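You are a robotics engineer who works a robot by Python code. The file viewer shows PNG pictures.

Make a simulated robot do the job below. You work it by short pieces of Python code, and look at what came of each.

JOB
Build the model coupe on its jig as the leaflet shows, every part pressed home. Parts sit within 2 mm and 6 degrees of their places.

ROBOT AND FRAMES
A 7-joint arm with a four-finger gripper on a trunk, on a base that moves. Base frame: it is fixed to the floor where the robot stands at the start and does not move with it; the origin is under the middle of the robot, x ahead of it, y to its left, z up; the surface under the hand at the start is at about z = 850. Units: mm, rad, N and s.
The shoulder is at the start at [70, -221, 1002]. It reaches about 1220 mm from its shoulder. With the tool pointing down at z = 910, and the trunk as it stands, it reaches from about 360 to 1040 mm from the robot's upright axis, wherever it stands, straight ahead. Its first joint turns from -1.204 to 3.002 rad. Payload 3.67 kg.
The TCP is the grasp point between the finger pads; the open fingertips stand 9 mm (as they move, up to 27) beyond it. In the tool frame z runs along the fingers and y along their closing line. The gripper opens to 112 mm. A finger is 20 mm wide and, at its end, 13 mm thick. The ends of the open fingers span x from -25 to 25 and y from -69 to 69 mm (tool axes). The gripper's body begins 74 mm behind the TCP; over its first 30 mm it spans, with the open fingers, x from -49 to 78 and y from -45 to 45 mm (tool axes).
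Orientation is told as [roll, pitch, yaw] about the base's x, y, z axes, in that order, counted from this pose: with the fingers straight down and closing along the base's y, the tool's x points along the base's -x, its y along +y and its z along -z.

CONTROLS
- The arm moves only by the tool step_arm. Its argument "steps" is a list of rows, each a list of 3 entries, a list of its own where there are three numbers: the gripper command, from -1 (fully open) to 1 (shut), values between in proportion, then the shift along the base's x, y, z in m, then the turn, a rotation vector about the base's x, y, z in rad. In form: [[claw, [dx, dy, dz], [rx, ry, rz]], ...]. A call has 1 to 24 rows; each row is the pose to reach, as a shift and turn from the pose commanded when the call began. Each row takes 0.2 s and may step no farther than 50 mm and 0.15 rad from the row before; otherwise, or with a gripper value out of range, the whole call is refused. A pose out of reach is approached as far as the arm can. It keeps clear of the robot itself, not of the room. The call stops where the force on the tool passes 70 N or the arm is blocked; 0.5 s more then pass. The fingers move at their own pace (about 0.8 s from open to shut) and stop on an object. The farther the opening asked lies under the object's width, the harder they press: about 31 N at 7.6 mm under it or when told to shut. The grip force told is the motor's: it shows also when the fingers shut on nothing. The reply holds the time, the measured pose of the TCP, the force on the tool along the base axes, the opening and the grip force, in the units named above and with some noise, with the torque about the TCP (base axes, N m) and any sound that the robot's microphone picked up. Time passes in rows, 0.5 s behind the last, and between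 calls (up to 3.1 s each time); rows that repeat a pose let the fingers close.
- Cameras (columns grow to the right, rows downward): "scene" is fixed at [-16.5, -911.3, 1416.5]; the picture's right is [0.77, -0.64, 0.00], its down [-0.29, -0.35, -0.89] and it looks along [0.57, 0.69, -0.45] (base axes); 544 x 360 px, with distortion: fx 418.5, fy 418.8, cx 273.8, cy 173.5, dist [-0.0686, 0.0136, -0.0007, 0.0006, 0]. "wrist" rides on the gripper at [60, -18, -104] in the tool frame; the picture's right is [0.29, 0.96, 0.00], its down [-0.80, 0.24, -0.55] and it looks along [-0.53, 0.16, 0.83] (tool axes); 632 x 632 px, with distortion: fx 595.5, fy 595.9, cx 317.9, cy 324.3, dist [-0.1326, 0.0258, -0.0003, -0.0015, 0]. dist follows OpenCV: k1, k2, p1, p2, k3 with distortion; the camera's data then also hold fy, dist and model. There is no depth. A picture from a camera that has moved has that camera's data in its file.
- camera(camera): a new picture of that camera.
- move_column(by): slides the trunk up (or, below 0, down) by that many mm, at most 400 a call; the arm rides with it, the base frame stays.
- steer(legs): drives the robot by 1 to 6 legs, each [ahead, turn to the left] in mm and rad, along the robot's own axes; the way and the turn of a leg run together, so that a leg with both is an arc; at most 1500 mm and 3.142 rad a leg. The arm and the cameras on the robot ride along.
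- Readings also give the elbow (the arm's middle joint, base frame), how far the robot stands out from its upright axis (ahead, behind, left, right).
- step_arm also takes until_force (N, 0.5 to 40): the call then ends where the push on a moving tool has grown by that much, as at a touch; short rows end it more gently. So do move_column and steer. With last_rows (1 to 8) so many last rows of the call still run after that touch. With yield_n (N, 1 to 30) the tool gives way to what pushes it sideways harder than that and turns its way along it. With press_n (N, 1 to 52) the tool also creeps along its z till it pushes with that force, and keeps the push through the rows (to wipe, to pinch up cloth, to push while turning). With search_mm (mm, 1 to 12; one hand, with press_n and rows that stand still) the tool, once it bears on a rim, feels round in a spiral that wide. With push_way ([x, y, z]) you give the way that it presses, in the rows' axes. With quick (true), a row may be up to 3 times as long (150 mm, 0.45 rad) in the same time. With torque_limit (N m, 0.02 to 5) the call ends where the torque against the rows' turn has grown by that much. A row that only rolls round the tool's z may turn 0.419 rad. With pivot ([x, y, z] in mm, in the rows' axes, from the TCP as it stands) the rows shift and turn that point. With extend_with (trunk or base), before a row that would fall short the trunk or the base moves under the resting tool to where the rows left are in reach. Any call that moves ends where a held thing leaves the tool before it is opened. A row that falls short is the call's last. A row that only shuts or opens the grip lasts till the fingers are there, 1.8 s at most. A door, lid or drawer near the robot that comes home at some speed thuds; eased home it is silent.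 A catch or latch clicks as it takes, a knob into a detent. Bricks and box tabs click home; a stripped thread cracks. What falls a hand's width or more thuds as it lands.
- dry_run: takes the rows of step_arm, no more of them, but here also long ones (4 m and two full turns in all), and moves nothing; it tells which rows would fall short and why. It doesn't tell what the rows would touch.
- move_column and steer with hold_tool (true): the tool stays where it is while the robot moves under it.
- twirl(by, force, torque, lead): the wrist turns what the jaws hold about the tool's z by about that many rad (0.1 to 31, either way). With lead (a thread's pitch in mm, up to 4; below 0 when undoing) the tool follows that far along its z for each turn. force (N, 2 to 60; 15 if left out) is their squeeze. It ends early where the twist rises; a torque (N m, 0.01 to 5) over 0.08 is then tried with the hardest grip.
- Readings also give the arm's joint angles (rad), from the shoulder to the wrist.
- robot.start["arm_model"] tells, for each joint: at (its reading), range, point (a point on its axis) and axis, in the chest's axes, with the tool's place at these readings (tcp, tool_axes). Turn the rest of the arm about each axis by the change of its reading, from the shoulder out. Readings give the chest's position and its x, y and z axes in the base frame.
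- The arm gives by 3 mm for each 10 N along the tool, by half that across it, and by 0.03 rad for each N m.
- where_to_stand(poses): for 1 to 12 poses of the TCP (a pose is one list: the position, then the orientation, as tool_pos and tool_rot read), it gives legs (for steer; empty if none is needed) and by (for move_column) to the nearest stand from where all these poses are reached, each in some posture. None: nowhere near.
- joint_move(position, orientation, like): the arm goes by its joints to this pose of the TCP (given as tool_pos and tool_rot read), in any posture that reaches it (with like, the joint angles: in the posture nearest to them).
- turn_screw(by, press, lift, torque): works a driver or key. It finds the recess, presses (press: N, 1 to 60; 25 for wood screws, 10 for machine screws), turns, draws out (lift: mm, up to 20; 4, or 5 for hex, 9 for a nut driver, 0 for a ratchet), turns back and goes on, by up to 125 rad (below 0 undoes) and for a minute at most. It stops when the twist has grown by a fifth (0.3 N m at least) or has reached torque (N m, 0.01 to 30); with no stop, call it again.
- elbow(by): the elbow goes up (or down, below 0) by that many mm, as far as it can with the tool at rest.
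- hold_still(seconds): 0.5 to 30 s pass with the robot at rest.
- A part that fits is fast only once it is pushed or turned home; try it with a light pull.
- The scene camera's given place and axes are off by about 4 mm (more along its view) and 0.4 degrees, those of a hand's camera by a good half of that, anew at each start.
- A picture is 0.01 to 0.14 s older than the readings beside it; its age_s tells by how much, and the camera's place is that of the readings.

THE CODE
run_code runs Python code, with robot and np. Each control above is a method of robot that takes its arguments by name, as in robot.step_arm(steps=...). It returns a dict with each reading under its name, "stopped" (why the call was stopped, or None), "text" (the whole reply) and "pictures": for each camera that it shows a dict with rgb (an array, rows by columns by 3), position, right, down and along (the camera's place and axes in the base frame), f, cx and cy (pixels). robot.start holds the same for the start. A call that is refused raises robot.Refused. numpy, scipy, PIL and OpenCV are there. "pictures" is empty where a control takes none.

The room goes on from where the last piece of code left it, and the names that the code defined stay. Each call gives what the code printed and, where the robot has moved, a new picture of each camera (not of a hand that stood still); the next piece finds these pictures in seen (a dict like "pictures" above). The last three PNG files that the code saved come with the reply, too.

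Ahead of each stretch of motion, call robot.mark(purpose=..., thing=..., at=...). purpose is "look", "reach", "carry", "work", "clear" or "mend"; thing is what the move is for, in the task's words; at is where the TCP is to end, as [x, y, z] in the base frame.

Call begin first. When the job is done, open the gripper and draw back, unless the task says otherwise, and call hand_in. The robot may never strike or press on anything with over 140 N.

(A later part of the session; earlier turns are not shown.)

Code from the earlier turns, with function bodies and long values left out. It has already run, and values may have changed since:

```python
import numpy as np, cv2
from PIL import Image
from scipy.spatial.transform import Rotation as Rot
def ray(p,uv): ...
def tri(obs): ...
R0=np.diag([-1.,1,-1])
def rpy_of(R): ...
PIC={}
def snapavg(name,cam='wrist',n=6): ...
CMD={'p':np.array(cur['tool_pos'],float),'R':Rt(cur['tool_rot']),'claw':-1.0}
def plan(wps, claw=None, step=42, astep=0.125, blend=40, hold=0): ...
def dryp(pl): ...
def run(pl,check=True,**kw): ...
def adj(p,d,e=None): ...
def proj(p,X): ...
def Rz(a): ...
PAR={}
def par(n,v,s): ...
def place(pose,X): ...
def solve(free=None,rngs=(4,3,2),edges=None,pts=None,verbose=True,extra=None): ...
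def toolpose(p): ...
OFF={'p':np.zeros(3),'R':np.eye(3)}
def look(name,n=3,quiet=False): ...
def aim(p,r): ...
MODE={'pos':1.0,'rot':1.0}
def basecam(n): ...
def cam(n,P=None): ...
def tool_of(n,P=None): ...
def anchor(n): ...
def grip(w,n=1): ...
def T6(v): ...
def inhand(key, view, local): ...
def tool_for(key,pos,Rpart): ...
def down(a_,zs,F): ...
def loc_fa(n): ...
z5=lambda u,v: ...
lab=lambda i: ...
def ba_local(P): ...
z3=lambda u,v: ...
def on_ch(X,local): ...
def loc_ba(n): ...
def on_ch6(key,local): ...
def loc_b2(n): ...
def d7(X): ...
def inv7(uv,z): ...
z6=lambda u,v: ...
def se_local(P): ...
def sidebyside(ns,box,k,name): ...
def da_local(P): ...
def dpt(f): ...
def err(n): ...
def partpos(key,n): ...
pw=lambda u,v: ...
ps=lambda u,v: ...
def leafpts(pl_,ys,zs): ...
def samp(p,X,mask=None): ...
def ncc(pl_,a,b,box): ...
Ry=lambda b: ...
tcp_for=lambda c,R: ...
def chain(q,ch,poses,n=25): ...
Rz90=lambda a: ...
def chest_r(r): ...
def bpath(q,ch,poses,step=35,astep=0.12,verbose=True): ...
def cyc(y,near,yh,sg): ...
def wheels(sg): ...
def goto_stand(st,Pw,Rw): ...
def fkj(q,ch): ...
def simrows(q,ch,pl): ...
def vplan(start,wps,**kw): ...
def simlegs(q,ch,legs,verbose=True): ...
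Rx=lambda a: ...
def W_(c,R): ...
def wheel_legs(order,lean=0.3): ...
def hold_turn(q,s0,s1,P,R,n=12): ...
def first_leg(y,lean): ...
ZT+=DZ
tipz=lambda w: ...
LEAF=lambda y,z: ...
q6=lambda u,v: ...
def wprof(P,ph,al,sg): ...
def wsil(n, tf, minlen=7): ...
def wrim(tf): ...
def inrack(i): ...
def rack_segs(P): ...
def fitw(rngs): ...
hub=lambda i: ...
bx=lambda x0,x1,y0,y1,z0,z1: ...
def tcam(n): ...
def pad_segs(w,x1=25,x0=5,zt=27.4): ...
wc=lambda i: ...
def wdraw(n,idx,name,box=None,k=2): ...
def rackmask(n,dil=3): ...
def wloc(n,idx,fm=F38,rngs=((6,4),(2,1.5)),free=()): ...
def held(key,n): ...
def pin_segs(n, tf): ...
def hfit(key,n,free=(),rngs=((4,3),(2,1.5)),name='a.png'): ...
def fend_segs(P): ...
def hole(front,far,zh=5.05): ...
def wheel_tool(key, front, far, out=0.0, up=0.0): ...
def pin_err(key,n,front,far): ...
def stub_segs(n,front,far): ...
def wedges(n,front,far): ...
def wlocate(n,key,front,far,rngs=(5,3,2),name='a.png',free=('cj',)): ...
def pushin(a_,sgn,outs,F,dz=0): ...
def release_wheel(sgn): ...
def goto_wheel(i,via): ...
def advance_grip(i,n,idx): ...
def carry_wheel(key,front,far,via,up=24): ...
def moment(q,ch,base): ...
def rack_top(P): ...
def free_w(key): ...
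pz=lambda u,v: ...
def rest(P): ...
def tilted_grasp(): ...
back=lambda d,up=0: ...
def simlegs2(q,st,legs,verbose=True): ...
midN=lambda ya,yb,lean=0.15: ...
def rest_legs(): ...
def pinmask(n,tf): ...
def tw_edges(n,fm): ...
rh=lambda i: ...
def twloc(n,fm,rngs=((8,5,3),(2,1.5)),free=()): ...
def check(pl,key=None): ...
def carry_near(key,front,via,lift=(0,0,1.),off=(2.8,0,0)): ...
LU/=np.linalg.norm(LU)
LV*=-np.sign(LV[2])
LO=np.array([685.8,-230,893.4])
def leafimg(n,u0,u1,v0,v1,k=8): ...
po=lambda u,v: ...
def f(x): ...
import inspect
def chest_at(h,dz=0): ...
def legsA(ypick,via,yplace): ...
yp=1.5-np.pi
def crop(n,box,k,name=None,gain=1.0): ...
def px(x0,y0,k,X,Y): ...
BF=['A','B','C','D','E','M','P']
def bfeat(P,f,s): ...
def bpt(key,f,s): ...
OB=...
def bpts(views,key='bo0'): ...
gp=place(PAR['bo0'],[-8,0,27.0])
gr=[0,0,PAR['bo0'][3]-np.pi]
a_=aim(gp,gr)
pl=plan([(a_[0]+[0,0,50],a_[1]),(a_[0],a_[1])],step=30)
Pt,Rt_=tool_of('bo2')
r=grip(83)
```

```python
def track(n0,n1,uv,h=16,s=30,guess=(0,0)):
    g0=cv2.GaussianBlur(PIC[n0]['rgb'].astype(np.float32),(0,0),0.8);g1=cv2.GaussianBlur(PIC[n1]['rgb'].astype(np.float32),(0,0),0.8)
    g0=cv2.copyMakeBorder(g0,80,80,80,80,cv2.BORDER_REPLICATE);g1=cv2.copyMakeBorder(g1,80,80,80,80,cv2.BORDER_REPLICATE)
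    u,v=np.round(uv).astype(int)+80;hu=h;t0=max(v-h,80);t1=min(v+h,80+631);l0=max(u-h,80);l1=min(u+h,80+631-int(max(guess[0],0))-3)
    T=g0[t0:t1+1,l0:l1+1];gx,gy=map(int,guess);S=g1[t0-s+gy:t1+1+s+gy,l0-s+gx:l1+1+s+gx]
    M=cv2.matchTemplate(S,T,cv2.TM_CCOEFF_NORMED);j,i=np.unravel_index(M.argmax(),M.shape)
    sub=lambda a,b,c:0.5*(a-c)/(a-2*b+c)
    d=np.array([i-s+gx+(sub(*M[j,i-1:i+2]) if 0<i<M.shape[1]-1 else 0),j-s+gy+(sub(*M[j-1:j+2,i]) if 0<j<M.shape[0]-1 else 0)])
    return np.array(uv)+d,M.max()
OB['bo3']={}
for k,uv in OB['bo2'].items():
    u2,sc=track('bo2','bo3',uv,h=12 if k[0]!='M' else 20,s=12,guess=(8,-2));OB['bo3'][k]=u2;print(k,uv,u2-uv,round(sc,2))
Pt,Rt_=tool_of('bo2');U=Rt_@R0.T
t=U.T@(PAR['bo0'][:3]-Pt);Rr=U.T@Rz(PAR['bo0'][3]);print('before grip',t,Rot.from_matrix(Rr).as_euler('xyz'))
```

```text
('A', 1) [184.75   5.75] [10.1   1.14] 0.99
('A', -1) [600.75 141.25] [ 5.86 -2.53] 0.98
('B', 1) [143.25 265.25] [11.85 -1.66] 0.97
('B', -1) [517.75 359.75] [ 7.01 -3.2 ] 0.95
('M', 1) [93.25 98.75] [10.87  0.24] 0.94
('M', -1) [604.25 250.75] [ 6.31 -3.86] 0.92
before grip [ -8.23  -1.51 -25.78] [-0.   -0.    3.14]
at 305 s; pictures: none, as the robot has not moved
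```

```python
e0=Rot.from_matrix(Rr).as_euler('xyz');print(np.round(e0,4))
par('h_bo',np.r_[t,e0],[2,2,2,.02,.02,.02])
def hb_fit(n):
    # differential: residuals of view bo2 are taken out of the tracked points
    pts_=[]
    for k,uv in OB[n].items():
        res=proj(cam('bo2'),bpt('bo0',*k)(PAR))[0]-OB['bo2'][k]
        pts_.append((n,inhand('h_bo',n,lambda P,k=k:bfeat(P,*k)),uv+res,0.3))
    solve(free=['h_bo'],rngs=(1,),edges=[],pts=pts_,verbose=2);print(np.round(PAR['h_bo'],4).tolist())
hb_fit('bo3')
```

```text
[-0.   -0.    3.14]
edges []
pts [('bo3', [-0.1, -0.1]), ('bo3', [0.3, 0.2]), ('bo3', [-0.2, 0.1]), ('bo3', [0.1, -0.8]), ('bo3', [0.1, 0.1]), ('bo3', [-0.2, 0.5])]
h_bo [-8.87, 0.2, -27.02, -0.01, -0.01, 3.15] +- [0.133, 0.074, 0.096, 0.002, 0.003, 0.001]
[-8.8737, 0.2004, -27.022, -0.0053, -0.009, 3.1471]
at 305 s; pictures: none, as the robot has not moved
```

```python
PAR['cj']=np.array([580.3,-232.3,893.5,-1.571])
def body_tool(dz,dxy=(0,0)): return tool_for('h_bo',[PAR['cj'][0]+dxy[0],PAR['cj'][1]+dxy[1],889.5+dz],Rz(PAR['cj'][3]))
Pb_,Rb_=body_tool(58);print(Pb_,np.round(rpy_of(Rb_),4))
p0=CMD['p'].copy()
pl=plan([(p0+[0,0,75],CMD['R']),((566,300,990),[0,0,yp-0.35]),((562,110,995),[0,0,3.1]),((568,-110,992),[0,0,np.pi/2+0.3]),((578,-205,988),Rb_),(Pb_,Rb_)],blend=40)
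check(pl);print(dryp(pl))
t_,R_h=T6(PAR['h_bo']);cor=np.array([[sx*116,sy*48,z] for sx in(-1,1) for sy in(-1,1) for z in (0,40)])
for c_,p_,R_ in pl[::2]:
    X=p_+(t_+cor@R_h.T)@(R_@R0.T).T
    m=(X[:,1]<-90);cl=min([LEAF(x[1],x[2])-x[0] for x in X[m]] or [999])
    print(np.round(p_).tolist(),round(rpy_of(R_)[2],2),'zmin',round(X[:,2].min()),'xmin',round(X[:,0].min()),'leaflet',round(cl))
```

```text
[ 580.41 -223.67  974.6 ] [-0.01 -0.01  1.57]
rows 29 q end [2.16, 0.17, -0.87, 2.01, -1.95, 0.68, -0.03] step [0.08, 0.04, 0.05, 0.06, 0.04, 0.06, 0.1] marg 0.14 s6 0.08 err 0.0 lat -415 fwd 391
   [570, 333, 899] low [600, 306, 872] cam [558, 414, 1004]
   [568, 314, 974] low [591, 281, 947] cam [572, 395, 1079]
   [565, 265, 991] low [525, 264, 964] cam [599, 340, 1096]
   [564, 207, 992] low [526, 220, 965] cam [622, 265, 1097]
   [563, 149, 994] low [532, 175, 967] cam [638, 182, 1099]
   [563, 88, 995] low [543, 124, 968] cam [644, 93, 1100]
   [564, 23, 994] low [559, 63, 967] cam [643, -2, 1099]
   [566, -42, 993] low [575, -3, 966] cam [630, -93, 1098]
   [569, -110, 992] low [591, -77, 965] cam [610, -181, 1097]
   [579, -210, 984] low [547, -235, 956] cam [596, -291, 1088]
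every row is in reach
[570.0, 333.0, 899.0] -1.64 zmin 871 xmin 515 leaflet 999
[569.0, 325.0, 961.0] -1.73 zmin 933 xmin 506 leaflet 999
[566.0, 301.0, 985.0] -1.97 zmin 957 xmin 481 leaflet 999
[565.0, 265.0, 991.0] -2.21 zmin 963 xmin 463 leaflet 999
[564.0, 226.0, 992.0] -2.45 zmin 964 xmin 451 leaflet 999
[564.0, 188.0, 993.0] -2.7 zmin 965 xmin 446 leaflet 999
[563.0, 149.0, 994.0] -2.94 zmin 966 xmin 448 leaflet 999
[562.0, 109.0, 995.0] 3.1 zmin 966 xmin 453 leaflet 999
[563.0, 67.0, 994.0] 2.86 zmin 966 xmin 447 leaflet 999
[564.0, 23.0, 994.0] 2.61 zmin 965 xmin 447 leaflet 999
[566.0, -20.0, 993.0] 2.37 zmin 965 xmin 455 leaflet 103
[567.0, -64.0, 993.0] 2.13 zmin 964 xmin 469 leaflet 51
[569.0, -110.0, 992.0] 1.89 zmin 963 xmin 489 leaflet 73
[575.0, -181.0, 989.0] 1.64 zmin 962 xmin 519 leaflet 93
[580.0, -224.0, 975.0] 1.57 zmin 948 xmin 532 leaflet 85
at 305 s; pictures: scene, wrist
```

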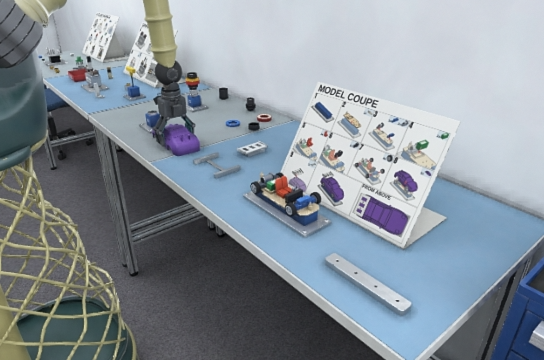

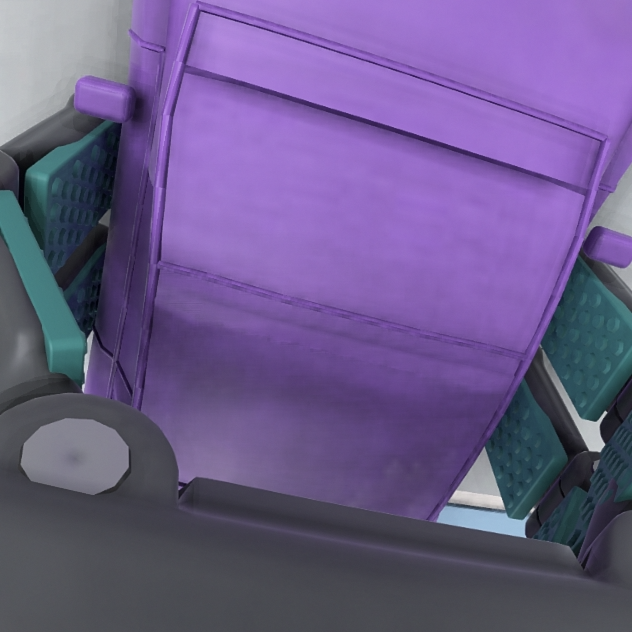

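```python
pl=plan([(p0+[0,0,28],CMD['R']),((567,305,970),[0,0,yp-0.42]),((560,110,995),[0,0,3.1]),((568,-135,990),[0,0,np.pi/2+0.24]),(Pb_+[0,0,3],Rb_)],blend=40,step=46,astep=0.143)
print(len(pl))
for c_,p_,R_ in pl[::2]:
    X=p_+(t_+cor@R_h.T)@(R_@R0.T).T
    m=(X[:,1]<-90);cl=min([LEAF(x[1],x[2])-x[0] for x in X[m]] or [999])
    print(np.round(p_).tolist(),round(rpy_of(R_)[2],2),'zmin',round(X[:,2].min()),'ymax',round(X[:,1].max()),'leaflet',round(cl))
if len(pl)<=24:
    robot.mark(purpose='carry',thing='body',at=[580.4,-223.7,916.6])
    r=run(pl)
    if r:
        print(r['chest axes'][2]);look('bo4',4);snapavg('s10','scene',10)
        crop('bo4',(0,0,632,632),2,'a.png');crop('s10',(210,110,370,260),7,'b.png')
```

```text
24
[570.0, 333.0, 901.0] -1.64 zmin 872 ymax 460 leaflet 999
[568.0, 315.0, 947.0] -1.91 zmin 918 ymax 449 leaflet 999
[566.0, 282.0, 973.0] -2.19 zmin 945 ymax 412 leaflet 999
[564.0, 233.0, 979.0] -2.47 zmin 951 ymax 349 leaflet 999
[563.0, 184.0, 985.0] -2.75 zmin 957 ymax 276 leaflet 999
[561.0, 136.0, 992.0] -3.04 zmin 963 ymax 197 leaflet 999
[561.0, 84.0, 994.0] 2.97 zmin 966 ymax 150 leaflet 999
[563.0, 31.0, 993.0] 2.68 zmin 965 ymax 121 leaflet 999
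[564.0, -23.0, 992.0] 2.4 zmin 964 ymax 85 leaflet 100
[566.0, -76.0, 991.0] 2.12 zmin 963 ymax 41 leaflet 52
[569.0, -132.0, 989.0] 1.84 zmin 961 ymax -15 leaflet 77
[578.0, -206.0, 980.0] 1.61 zmin 953 ymax -96 leaflet 90
stopped: None; tool_pos: [578.0, -225.4, 977.3]; tool_rot: [-0.001, -0.008, 1.564]; force: [0.3, 0.8, 0.0]; torque: [0.02, 0.02, 0.03]; width: 95.3; grip_force: 30.5; joint angles: [2.147, 0.157, -0.888, 2.012, -1.941, 0.703, -0.035]; robot x, y, heading: [-2.8, 334.7, 0.172]
  >> joints allow a turn about the tool's z of: [3.142, -3.665] | stops so far: 1
  err vs cmd [-2.41 -1.73 -0.3 ] [-1.   4.3 -1.1] mrad
[0.0007, -0.0004, 1.0]
bo4 cam-implied tool [ 580.3  -226.82  977.89] [-0.0009, -0.0099, 1.5626] - cmd [-0.11 -3.15  0.29] [ 0.9  4.3 -2.5] - reading [ 2.3  -1.42  0.59]
pos spread [0. 0. 0.]
at 310 s; pictures: scene, wrist, a.png, b.png
```

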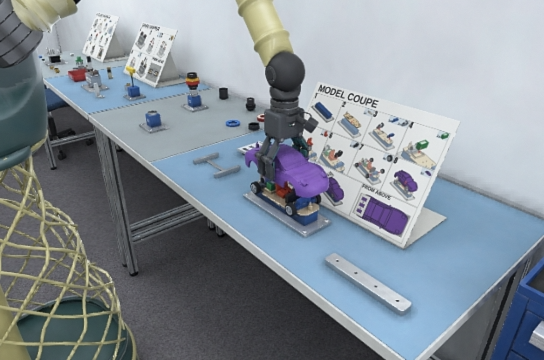

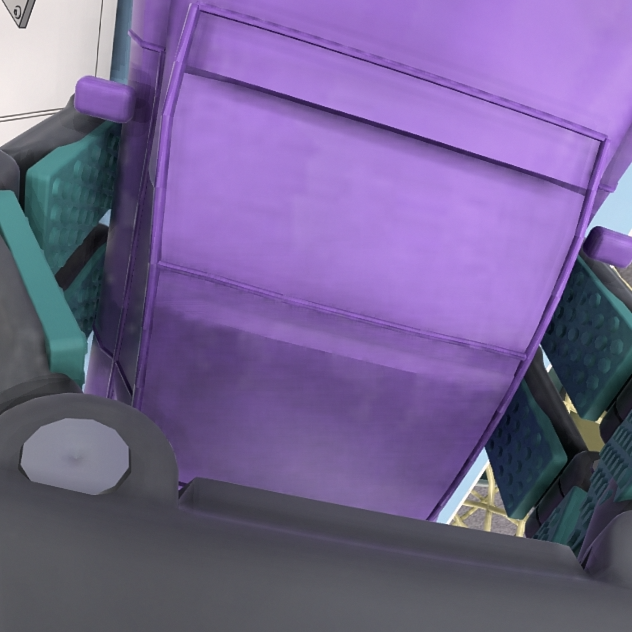

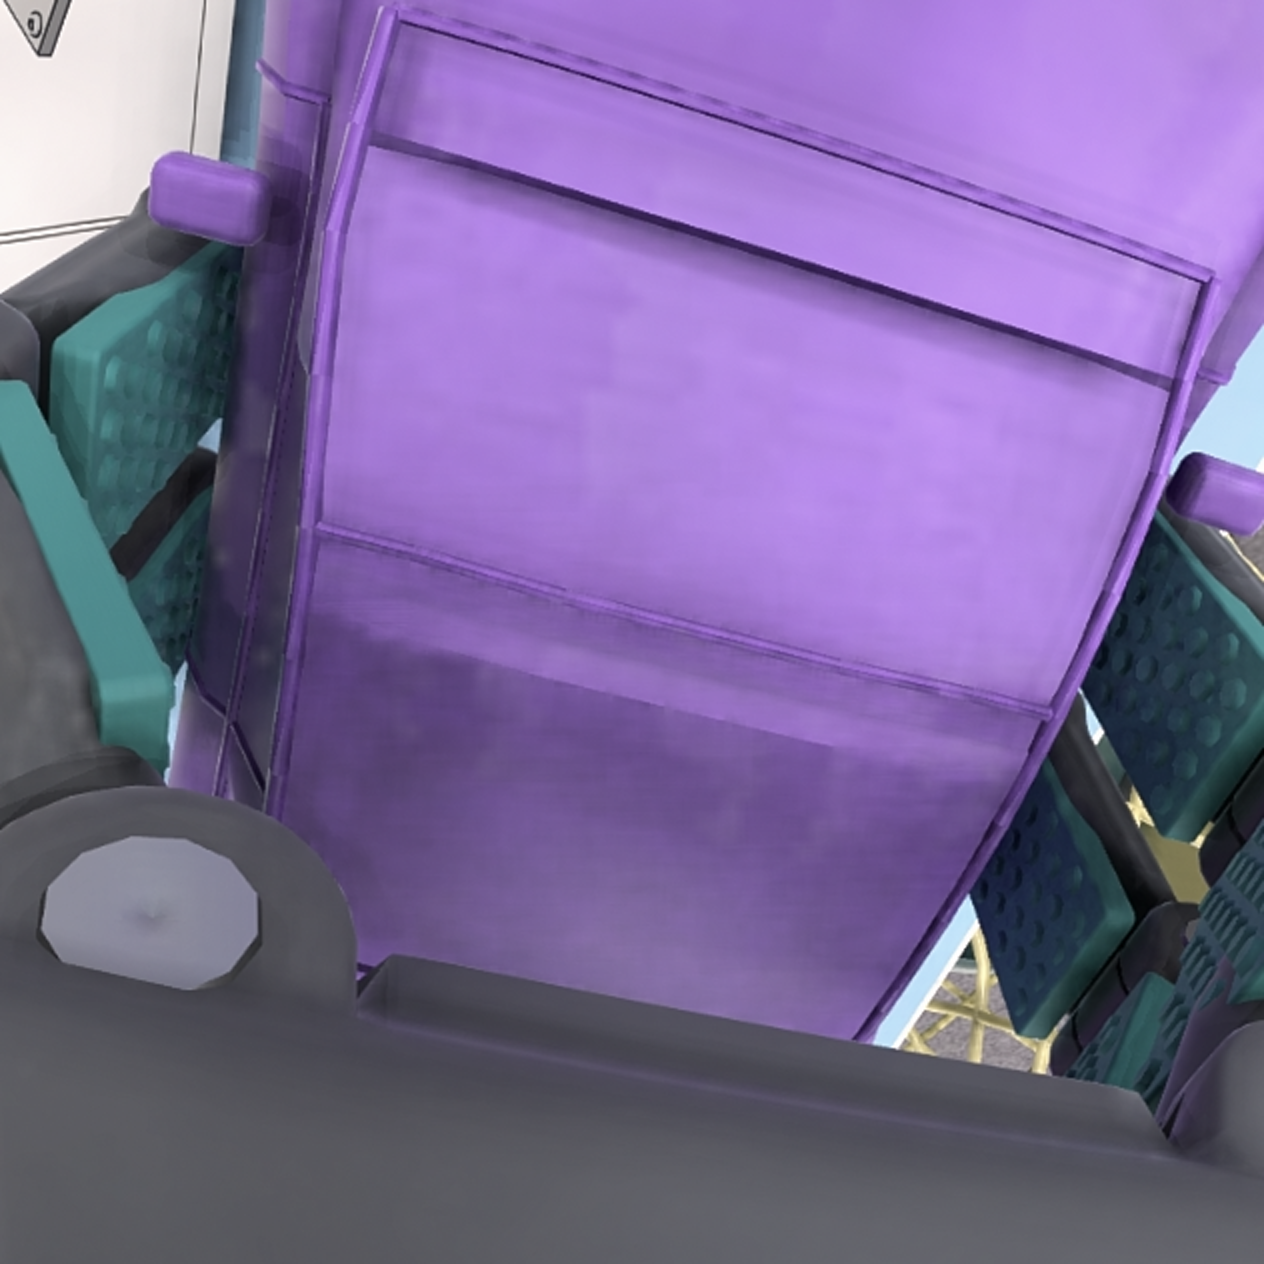

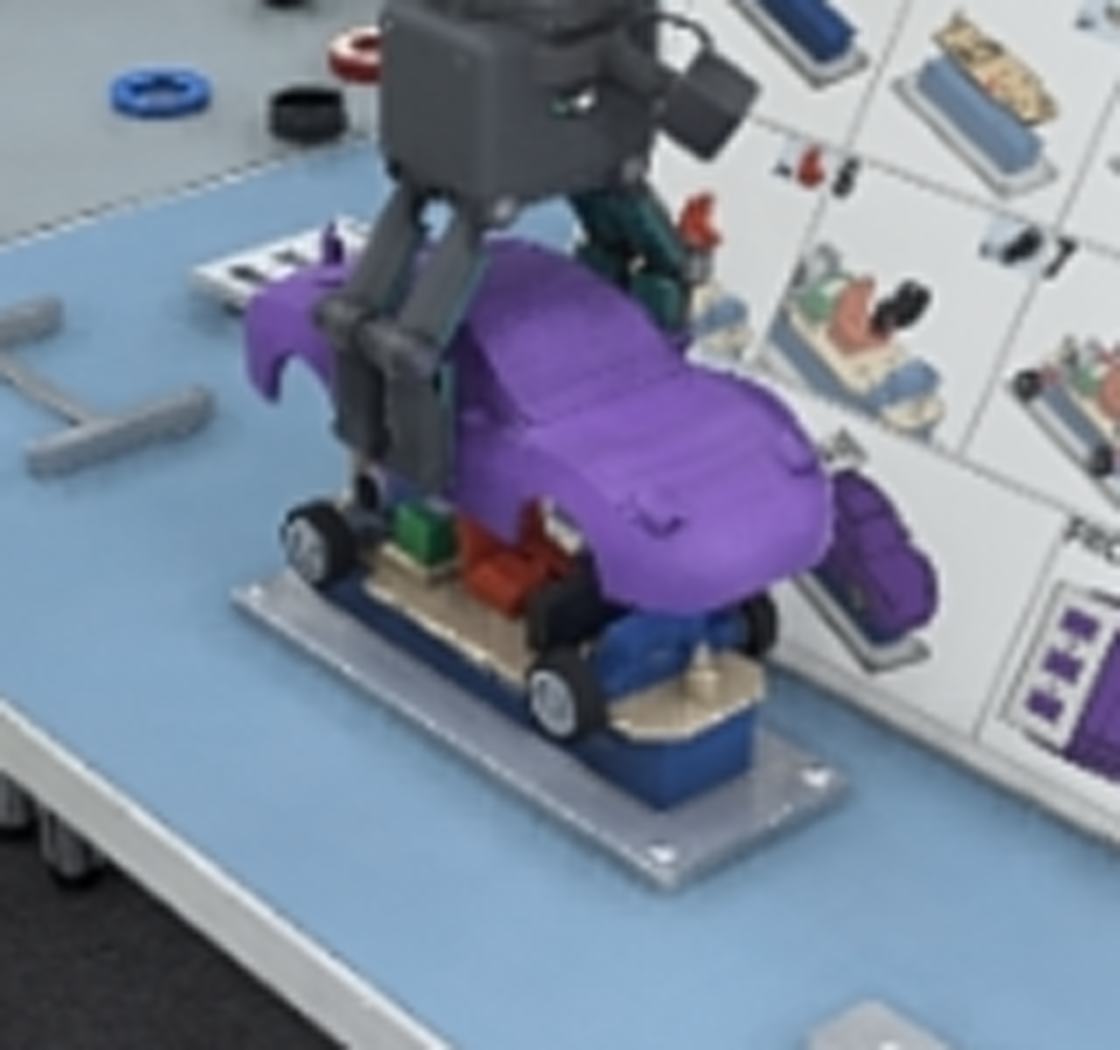

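```python
def onleaf(p,uv):
    d=ray(p,uv);o=np.array(p['position']);N=np.cross(LU,LV);X=o+d*((LO-o)@N)/(d@N);return np.array([(X-LO)@LU,(X-LO)@LV]),X
for uv in [(0,0),(115,0),(110,75),(0,120),(22,27)]: print(uv,onleaf(cam('bo4'),uv))
box=(-10,80,0,55)
ims=[leafimg(n,*box,k=6) for n in ['bo4','cj1','mo11','se6','se7','da4','da5','da6','ba5']]
Image.fromarray(np.vstack([np.hstack(ims[i:i+3]) for i in (0,3,6)])).save('a.png')
```

```text
(0, 0) (array([21.07, -1.18]), array([ 686.89, -251.05,  894.43]))
(115, 0) (array([22.18, 45.64]), array([ 663.6 , -252.72,  853.84]))
(110, 75) (array([-5.22, 46.9 ]), array([ 662.31, -225.34,  852.74]))
(0, 120) (array([-16.81,  -0.68]), array([ 685.74, -213.19,  893.99]))
(22, 27) (array([12.93,  7.02]), array([ 682.61, -243.02,  887.31]))
at 310 s; pictures: a.png
```

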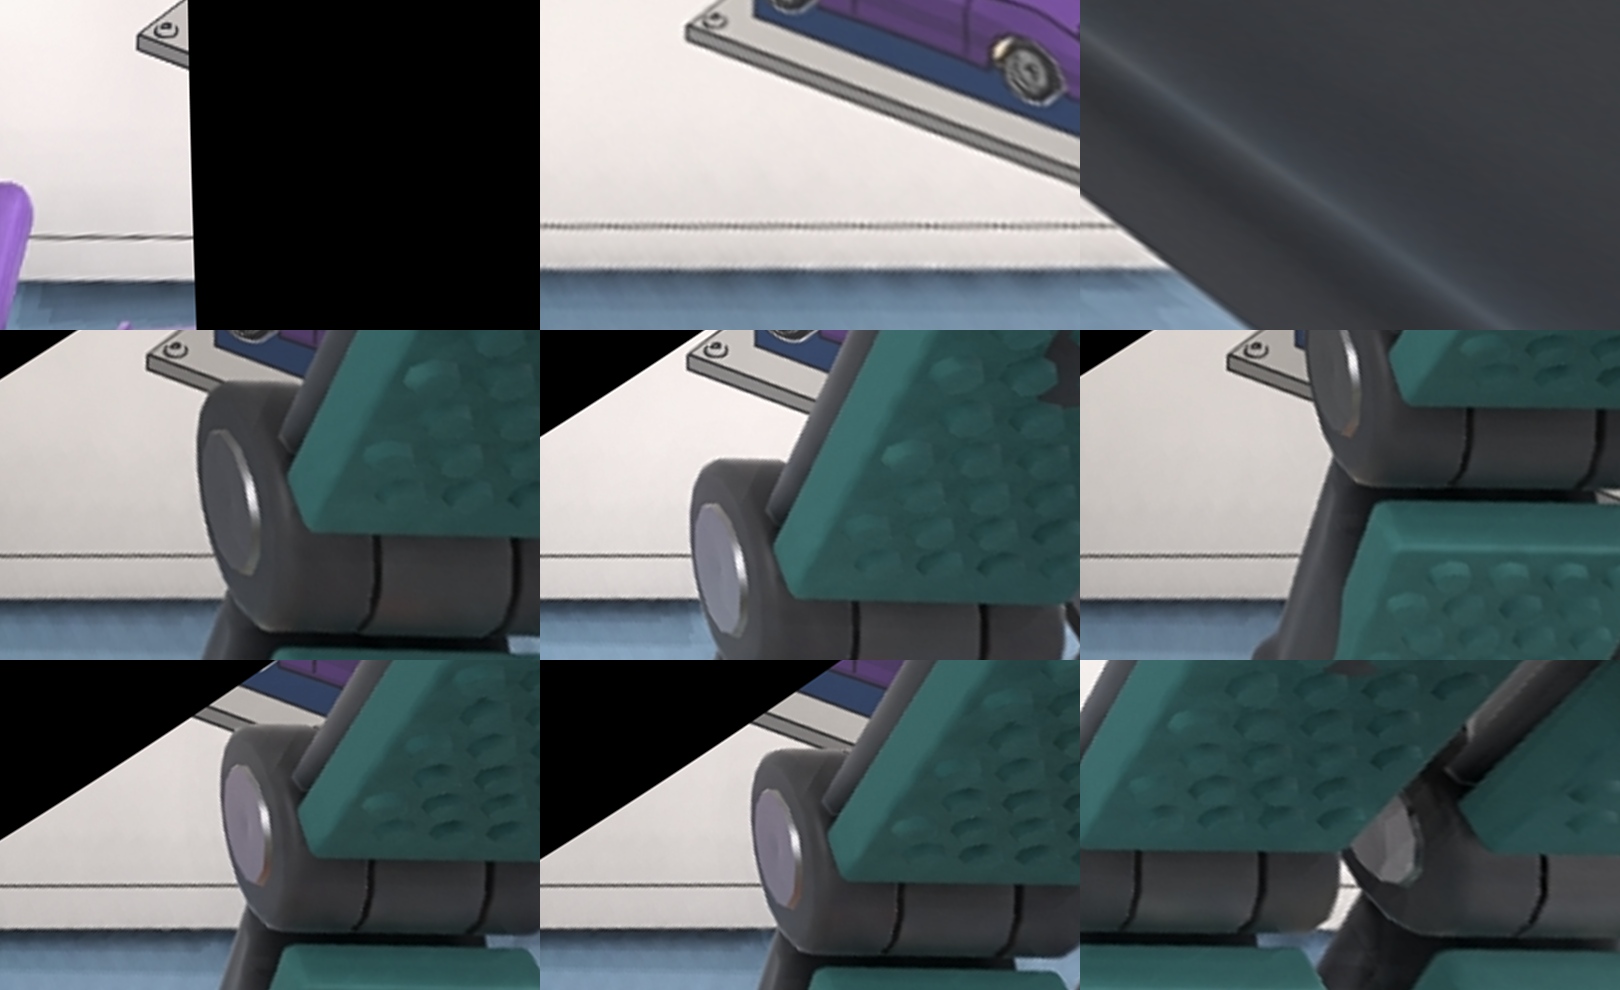

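```python
rs=[robot.camera(camera='wrist') for _ in range(5)]
for r_i in rs:
    p=r_i['pictures']['wrist'];print(r_i.get('tool_pos'),r_i.get('tool_rot'),toolpose(p)[0],np.round(rpy_of(toolpose(p)[1]),4).tolist())
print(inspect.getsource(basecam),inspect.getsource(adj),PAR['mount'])
for n in ['cj1','mo5','mo6','mo7','mo8','mo9','mo11','fa4','fa5','fa6','ba4','ba5','ba9','se6','se7','da4','da5','da6','w6','w8','w16','w19','w20','w30','w40','w41']:
    if 'reading' in PIC[n]:
        P_,R_=tool_of(n);print(n,'located-reading',np.round(P_-PIC[n]['reading'][0],1),'located-cam',np.round(P_-toolpose(PIC[n])[0],1),'yaw',round(rpy_of(R_)[2],2))
```

```text
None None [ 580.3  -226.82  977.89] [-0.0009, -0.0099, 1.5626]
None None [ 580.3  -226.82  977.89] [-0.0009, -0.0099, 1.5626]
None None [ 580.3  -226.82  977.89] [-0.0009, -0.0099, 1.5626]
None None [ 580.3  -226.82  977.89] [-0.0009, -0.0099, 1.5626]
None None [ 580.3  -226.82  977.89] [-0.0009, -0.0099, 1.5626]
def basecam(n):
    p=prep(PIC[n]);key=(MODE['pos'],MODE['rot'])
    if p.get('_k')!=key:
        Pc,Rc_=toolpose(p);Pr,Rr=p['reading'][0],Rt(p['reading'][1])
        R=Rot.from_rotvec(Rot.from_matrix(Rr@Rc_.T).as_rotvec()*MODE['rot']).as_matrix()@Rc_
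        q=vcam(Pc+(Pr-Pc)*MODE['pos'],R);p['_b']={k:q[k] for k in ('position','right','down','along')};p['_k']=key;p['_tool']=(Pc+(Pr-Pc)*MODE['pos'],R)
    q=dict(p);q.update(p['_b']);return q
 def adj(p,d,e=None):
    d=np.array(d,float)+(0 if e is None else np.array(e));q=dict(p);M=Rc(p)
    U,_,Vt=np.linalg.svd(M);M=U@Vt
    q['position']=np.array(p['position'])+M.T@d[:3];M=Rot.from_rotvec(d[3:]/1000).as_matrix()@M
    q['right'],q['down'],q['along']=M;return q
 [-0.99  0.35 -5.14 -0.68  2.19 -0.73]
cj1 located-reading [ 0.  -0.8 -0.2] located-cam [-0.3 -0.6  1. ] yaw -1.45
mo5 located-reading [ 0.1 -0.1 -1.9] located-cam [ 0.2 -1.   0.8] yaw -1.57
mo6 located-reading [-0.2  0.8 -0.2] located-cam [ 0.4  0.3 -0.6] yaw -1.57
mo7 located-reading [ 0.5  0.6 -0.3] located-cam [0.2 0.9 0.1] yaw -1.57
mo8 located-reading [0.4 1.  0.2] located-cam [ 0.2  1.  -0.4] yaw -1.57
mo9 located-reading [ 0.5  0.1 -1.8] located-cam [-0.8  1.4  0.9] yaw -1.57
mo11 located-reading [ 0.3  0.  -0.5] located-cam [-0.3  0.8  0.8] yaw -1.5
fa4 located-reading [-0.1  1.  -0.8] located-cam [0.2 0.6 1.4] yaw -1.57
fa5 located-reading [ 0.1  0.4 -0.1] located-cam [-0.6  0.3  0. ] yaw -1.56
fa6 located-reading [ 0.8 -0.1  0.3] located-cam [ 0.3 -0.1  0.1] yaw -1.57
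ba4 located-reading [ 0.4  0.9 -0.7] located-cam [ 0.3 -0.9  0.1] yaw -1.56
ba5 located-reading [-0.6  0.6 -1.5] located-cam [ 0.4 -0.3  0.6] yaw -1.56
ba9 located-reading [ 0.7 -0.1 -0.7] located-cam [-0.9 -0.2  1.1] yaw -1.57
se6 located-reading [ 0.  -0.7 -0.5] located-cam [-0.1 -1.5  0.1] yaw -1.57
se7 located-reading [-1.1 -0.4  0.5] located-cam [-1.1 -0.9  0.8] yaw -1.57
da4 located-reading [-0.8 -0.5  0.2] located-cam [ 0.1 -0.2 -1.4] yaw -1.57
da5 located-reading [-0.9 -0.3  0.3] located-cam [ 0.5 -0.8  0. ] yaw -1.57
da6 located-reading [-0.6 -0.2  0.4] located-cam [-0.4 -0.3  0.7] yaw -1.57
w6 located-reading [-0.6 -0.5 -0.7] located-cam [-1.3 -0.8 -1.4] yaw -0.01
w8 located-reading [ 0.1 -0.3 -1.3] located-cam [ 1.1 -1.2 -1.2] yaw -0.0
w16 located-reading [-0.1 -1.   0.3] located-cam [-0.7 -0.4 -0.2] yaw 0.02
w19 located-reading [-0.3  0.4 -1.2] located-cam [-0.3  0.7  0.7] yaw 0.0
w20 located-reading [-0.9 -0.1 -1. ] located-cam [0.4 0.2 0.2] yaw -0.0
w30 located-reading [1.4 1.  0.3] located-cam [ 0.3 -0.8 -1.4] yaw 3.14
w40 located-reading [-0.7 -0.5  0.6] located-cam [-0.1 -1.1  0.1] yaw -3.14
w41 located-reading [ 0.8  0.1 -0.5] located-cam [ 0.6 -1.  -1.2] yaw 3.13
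at 310 s; pictures: none, as the robot has not moved
```

```python
print(MODE)
cands=[]
Xf=LO+14.5*LU+5*LV
for n in PIC:
    if 'e_'+n in PAR and 'reading' in PIC[n] and np.any(PAR['e_'+n]!=0):
        p=cam(n);uv=proj(p,Xf)[0];d=(Xf-p['position'])@np.array(p['along'])
        if 0<d<330 and 15<uv[0]<617 and 15<uv[1]<500:
            c_=p['rgb'][int(uv[1])-12:int(uv[1])+12,int(uv[0])-12:int(uv[0])+12].mean()
            if c_>150: cands.append(n)
print(cands)
box=(-22,38,-8,52)
ims=[leafimg(n,*box,k=5).copy() for n in ['bo4']+cands]
for im,n in zip(ims,['bo4']+cands): cv2.putText(im,n,(5,20),0,0.6,(255,0,0),2)
while len(ims)%5: ims.append(ims[0]*0)
Image.fromarray(np.vstack([np.hstack(ims[i:i+5]) for i in range(0,len(ims),5)])).save('a.png')
```

```text
{'pos': 0.75, 'rot': 0.5}
['cj1', 'se6', 'da4', 'w19']
at 310 s; pictures: a.png
```

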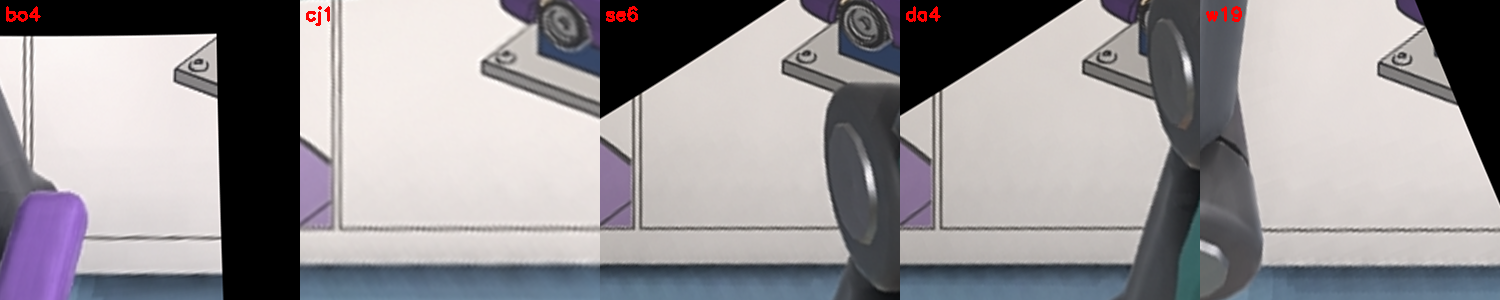

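```python
def leafmatch(n,ref='se6',box=(12.5,20,0.5,9.5),s=5,k=8):
    T=leafimg(ref,*box,k=k).astype(np.float32).mean(2);S=leafimg(n,box[0]-s,box[1]+s,box[2]-s,box[3]+s,k=k).astype(np.float32).mean(2)
    M=cv2.matchTemplate(cv2.GaussianBlur(S,(0,0),1.5),cv2.GaussianBlur(T,(0,0),1.5),cv2.TM_CCOEFF_NORMED);j,i=np.unravel_index(M.argmax(),M.shape)
    sub=lambda a,b,c:0.5*(a-c)/(a-2*b+c)
    d=np.array([i+sub(*M[j,i-1:i+2]),j+sub(*M[j-1:j+2,i])])/k-s
    c=np.array([(box[0]+box[1])/2,(box[2]+box[3])/2])+d
    return proj(cam(n),LO+c[0]*LU+c[1]*LV)[0],d,M.max()
obs=[]
for n in ['cj1','se6','se7','da4','w19','bo4']:
    uv,d,sc=leafmatch(n);print(n,np.round(cam(n)['position']),uv,d,round(sc,2));obs.append((cam(n),uv))
Xc,res=tri(obs[:5]);print(Xc,res,'off plane',(Xc-LO)@np.cross(LU,LV))
Xc2,res=tri(obs[:4]);print(Xc2,res,'off plane',(Xc2-LO)@np.cross(LU,LV))
for X_ in (Xc,Xc2):
    p=cam('bo4');d=ray(p,obs[5][1]);Xh=p['position']+d*(X_[2]-p['position'][2])/d[2];print('shift needed (same z)',X_-Xh,'->',tool_of('bo4')[0]+X_-Xh,'d',d)
```

```text
cj1 [ 568. -109. 1123.] [414.51 407.39] [-0.09  0.11] 0.99
se6 [ 559. -176. 1065.] [601.01 292.81] [-0.  0.] 1.0
se7 [ 561. -175. 1040.] [617.09 337.37] [1.56 0.59] 0.59
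da4 [ 559. -183. 1070.] [599.75 262.86] [0.07 0.03] 1.0
w19 [ 611. -185. 1061.] [ 35.   246.08] [-0.9   0.42] 0.99
bo4 [ 598. -289. 1086.] [21.31 21.48] [-1.6   1.69] 0.99
[ 683.31 -246.26  889.27] [array([-0.5,  0.2]), array([-0.6, -0.1]), array([ 3.2, -2.8]), array([-0.4, -0.3]), array([-3.4, -0.6])] off plane -0.43445514678202923
[ 684.1  -247.03  888.15] [array([-0.2,  0.6]), array([-1.1,  0.7]), array([ 2.5, -2.3]), array([-0.9,  0.7])] off plane 0.7927223629381408
shift needed (same z) [ 1.21 -1.16  0.  ] -> [ 579.79 -226.91  977.45] d [ 0.39  0.2  -0.9 ]
shift needed (same z) [ 1.52 -2.19  0.  ] -> [ 580.1  -227.94  977.45] d [ 0.39  0.2  -0.9 ]
at 310 s; pictures: none, as the robot has not moved
```

```python
for sel in ([0,1,3,4],[0,1,3]):
    X_,res=tri([obs[i] for i in sel]);p=cam('bo4');d=ray(p,obs[5][1]);Xh=p['position']+d*(X_[2]-p['position'][2])/d[2]
    print(sel,X_,'off plane',round((X_-LO)@np.cross(LU,LV),2),res,'->',tool_of('bo4')[0]+X_-Xh)
def prof_v(n,u0,u1,v0,v1,k=10):
    g=leafimg(n,u0,u1,v0,v1,k).astype(float).mean((1,2));g=g.max()-g;w=np.clip(g-0.4*g.max(),0,None);return v0+(w*np.arange(len(g))).sum()/w.sum()/k
def prof_u(n,u0,u1,v0,v1,k=10):
    g=leafimg(n,u0,u1,v0,v1,k).astype(float).mean((0,2));g=g.max()-g;w=np.clip(g-0.4*g.max(),0,None);return u0+(w*np.arange(len(g))).sum()/w.sum()/k
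for n in ['cj1','se6','se7','da4','da5','da6','w19','bo4']:
    print(n,'hline v',round(prof_v(n,2,12,34,42.5),2),'vline u',round(prof_u(n,-18.5,-11,12,18),2))
# bench front edge
for n in ['bo4','w45','bo1']:
    p=cam(n);print(n,proj(p,[[428,-150,ZT],[428,-100,ZT],[428,-50,ZT],[428,-200,ZT],[428,350,ZT]]).round(1).tolist())
crop('bo4',(420,430,560,540),8,'a.png')
```

```text
[0, 1, 3, 4] [ 683.09 -245.69  889.87] off plane -0.91 [array([-0.2, -0.1]), array([ 0.3, -0.7]), array([ 0.5, -1. ]), array([-2.2, -0.2])] -> [ 579.82 -226.21  977.45]
[0, 1, 3] [ 683.8  -246.39  888.82] off plane 0.21 [array([0.1, 0.2]), array([-0.1, -0.1]), array([ 0. , -0.2])] -> [ 580.08 -227.14  977.45]
cj1 hline v 37.67 vline u -14.79
se6 hline v 37.59 vline u -15.04
code222:7: RuntimeWarning: invalid value encountered in scalar divide
  g=leafimg(n,u0,u1,v0,v1,k).astype(float).mean((0,2));g=g.max()-g;w=np.clip(g-0.4*g.max(),0,None);return u0+(w*np.arange(len(g))).sum()/w.sum()/k
se7 hline v 37.57 vline u nan
da4 hline v 37.6 vline u -14.64
da5 hline v 37.57 vline u nan
da6 hline v 37.5 vline u nan
w19 hline v 37.96 vline u -16.35
bo4 hline v 39.52 vline u -16.44
bo4 [[562.5, 359.7], [518.0, 428.7], [479.4, 486.8], [613.4, 278.1], [303.4, 733.8]]
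w45 [[233.4, 315.4], [139.3, 292.9], [44.1, 270.0], [324.4, 337.1], [-1043.5, 11.3]]
bo1 [[45.3, 650.2], [40.7, 622.6], [35.6, 591.0], [49.5, 674.5], [-16.0, 38.1]]
at 310 s; pictures: a.png
```

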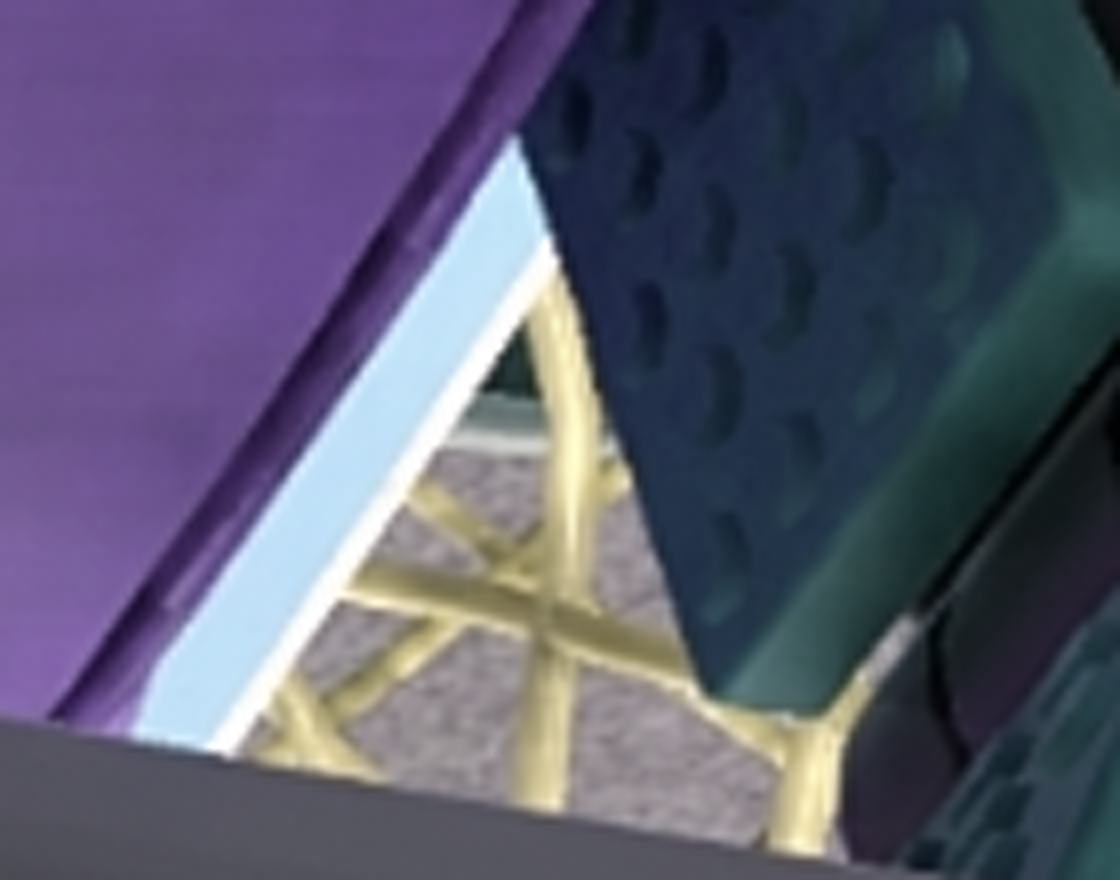

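```python
PAR['h_bo'][4]=-0.006
Pt,Rt_=tool_of('bo4');est=np.array([579.7,-226.4,977.5])
OFF['p']=est-CMD['p'];OFF['R']=Rt_@CMD['R'].T;print(OFF['p'],np.round(rpy_of(Rt_),4).tolist())
Pb_,Rb_=body_tool(0);print(Pb_,np.round(rpy_of(Rb_),4).tolist())
a_=aim(Pb_,Rb_)
r=down(a_,[48,36,26,18],5)
look('bo5',4);snapavg('s11','scene',10)
crop('bo5',(0,0,632,632),2,'a.png');crop('s11',(220,130,350,250),8,'b.png')
ims=[leafimg(n,-22,48,-8,52,k=7).copy() for n in ['bo5','cj1']];Image.fromarray(np.hstack(ims)).save('c.png')
```

```text
[-0.71 -2.73 -0.1 ] [-0.001, -0.009, 1.5633]
[ 580.41 -223.59  916.58] [-0.0053, -0.006, 1.5652]
stopped: None; tool_pos: [582.5, -220.1, 934.7]; tool_rot: [-0.011, -0.009, 1.564]; force: [-0.2, -0.2, -0.8]; torque: [0.0, -0.01, 0.01]; width: 95.3; grip_force: 30.3; joint angles: [2.107, 0.202, -0.82, 1.997, -1.866, 0.637, -0.089]; robot x, y, heading: [-2.7, 334.7, 0.172]
  >> joints allow a turn about the tool's z of: [3.142, -3.665] | stops so far: 1
bo5 cam-implied tool [ 581.01 -219.77  933.85] [-0.0114, -0.009, 1.5658] - cmd [-0.1   1.09 -0.83] [ 2.9 -1.9 -1.3] - reading [-1.49  0.33 -0.85]
pos spread [0. 0. 0.]
at 312 s; pictures: scene, wrist, a.png, b.png, c.png
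```

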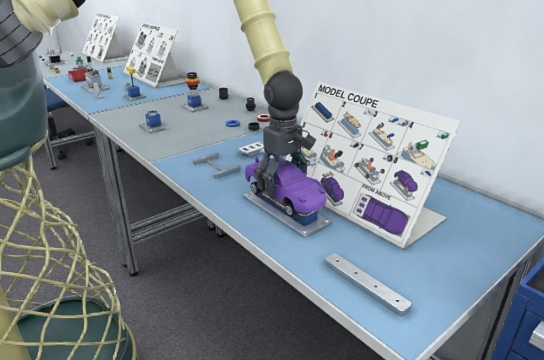

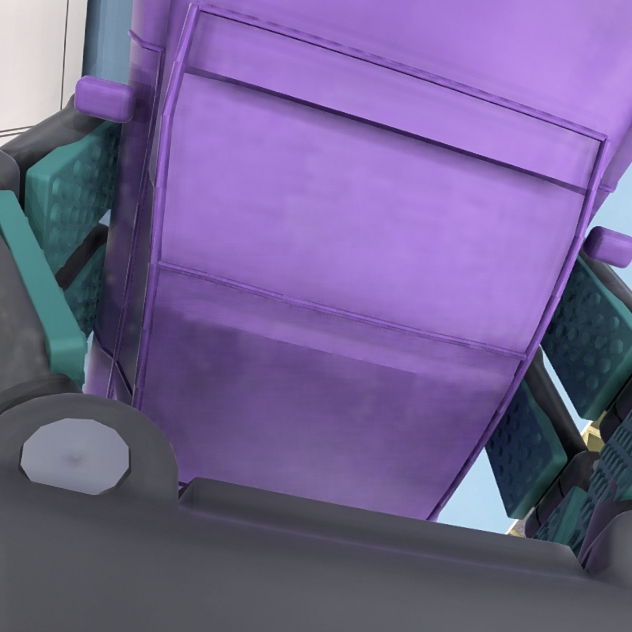

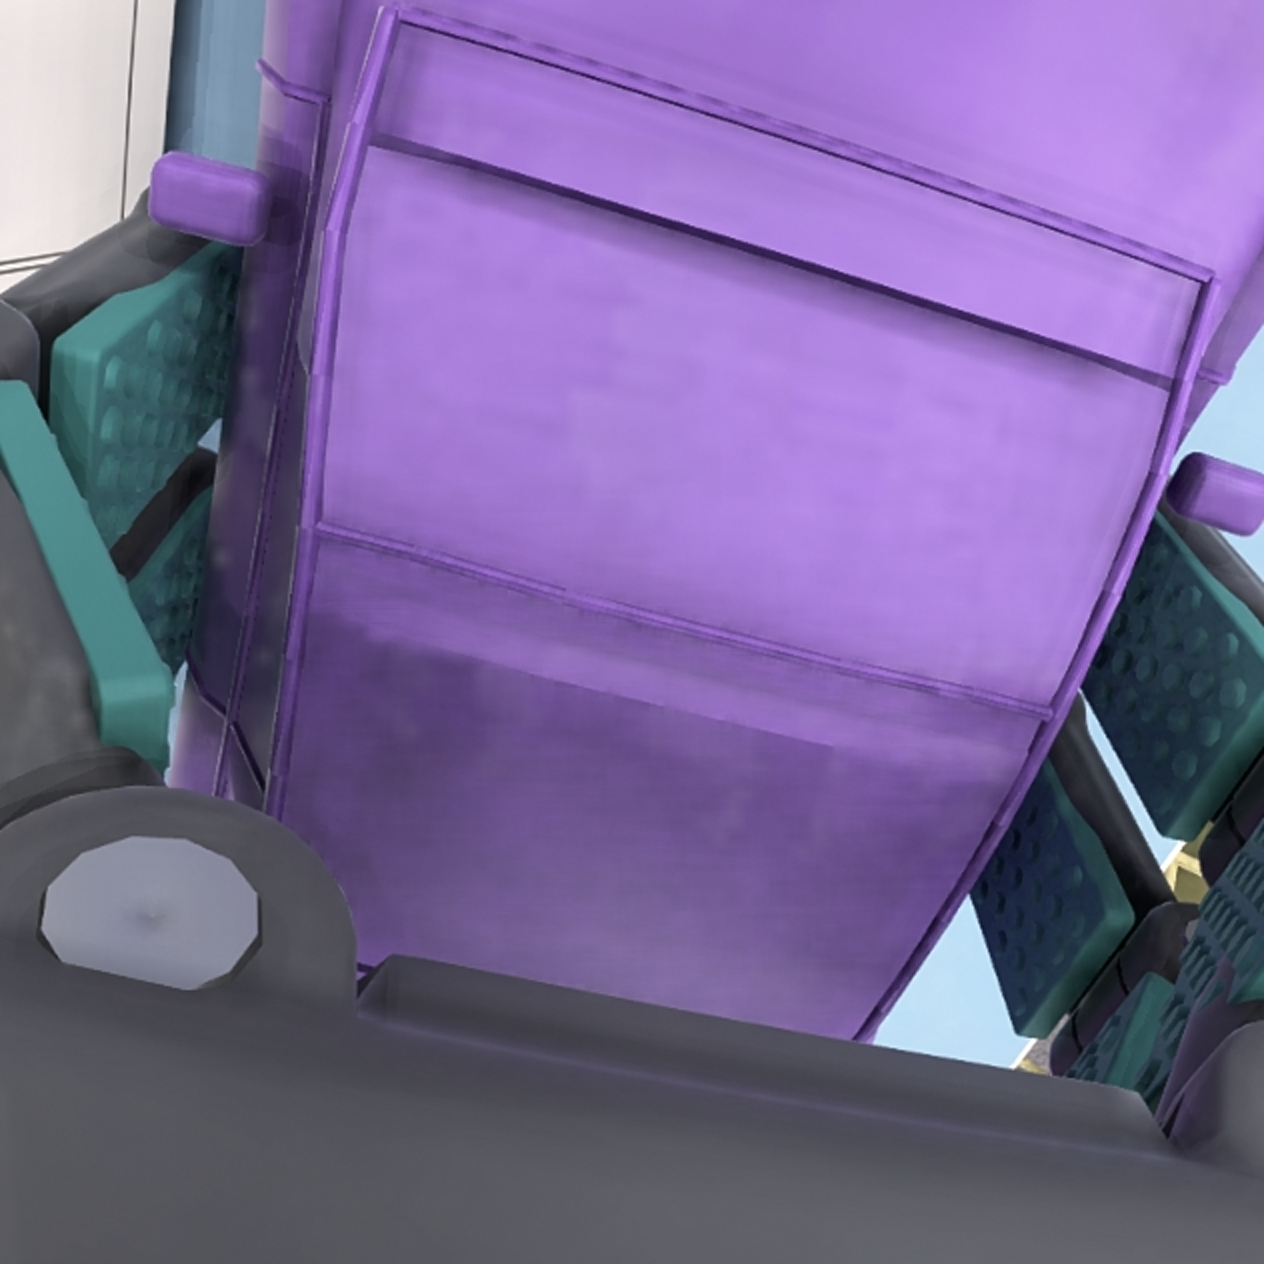

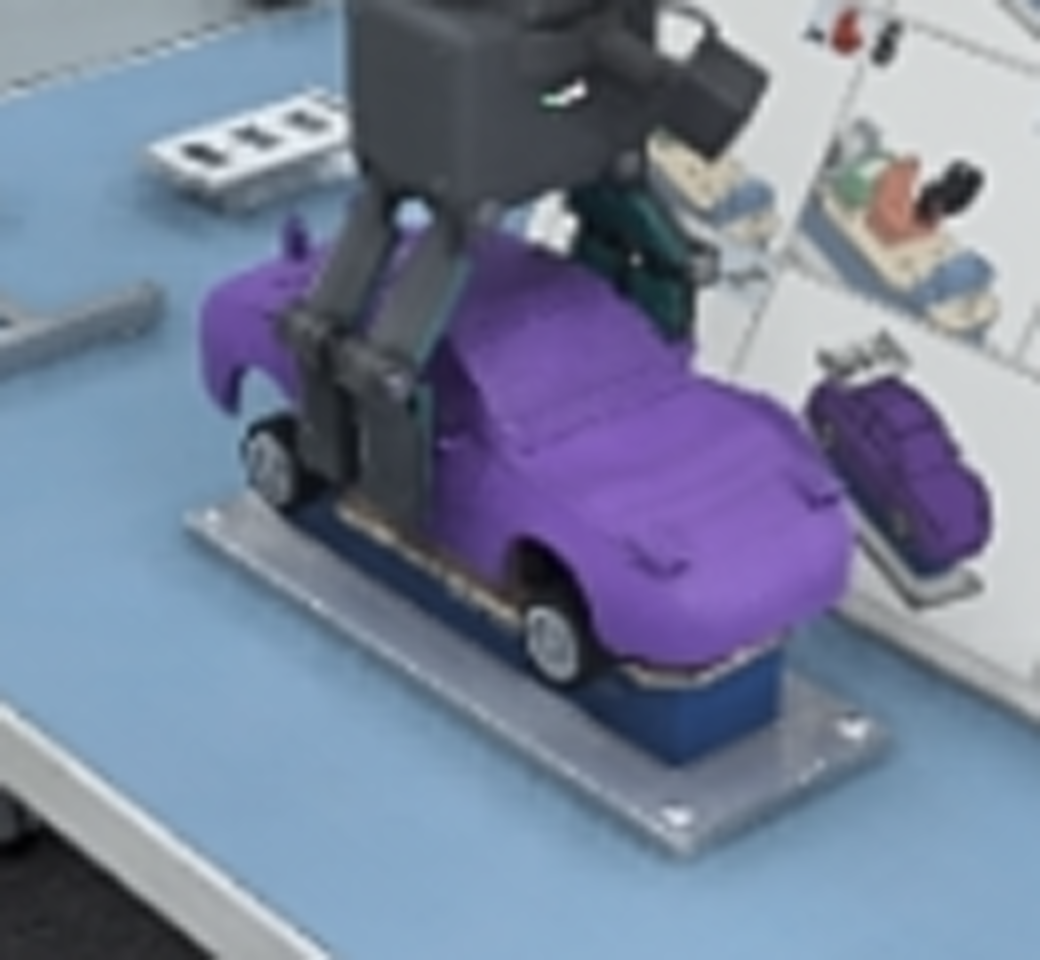

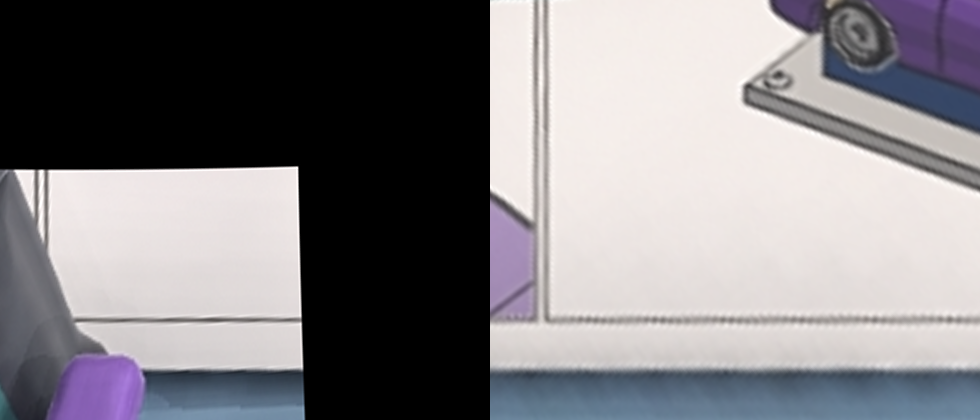

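```python
def leaf_fix(n,vu=(17,21)):
    v=prof_v(n,-3,12,34,42.5);u=prof_u(n,-18,-12.5,*vu)
    p=cam(n);o=np.array(p['position'])
    Xa=LO+u*LU+np.mean(vu)*LV;Xa0=LO-14.83*LU+np.mean(vu)*LV
    Xb=LO+5*LU+v*LV;Xb0=LO+5*LU+37.58*LV
    # horizontal shift that brings the seen lines onto the true ones
    n1=np.cross(Xa-o,LV);n2=np.cross(Xb-o,LU)
    s=np.linalg.solve(np.array([n1[:2],n2[:2]]),[n1@(Xa0-Xa),n2@(Xb0-Xb)])
    print(n,'u',round(u,2),'v',round(v,2),'base',tool_of(n)[0],'shift',s,'->',tool_of(n)[0][:2]+s)
    return tool_of(n)[0]+np.r_[s,0]
leaf_fix('bo4',(8,14));e5=leaf_fix('bo5',(17,20))
Image.fromarray(np.hstack([leafimg(n,-22,-8,10,42,k=25) for n in ['bo5','bo4','se6']])).save('a.png')
```

```text
bo4 u -16.49 v 39.53 base [ 578.57 -225.75  977.45] shift [ 1.52 -1.07] -> [ 580.1  -226.83]
bo5 u -16.17 v 37.67 base [ 582.13 -220.02  934.49] shift [ 0.1  -1.31] -> [ 582.23 -221.33]
at 312 s; pictures: a.png
```

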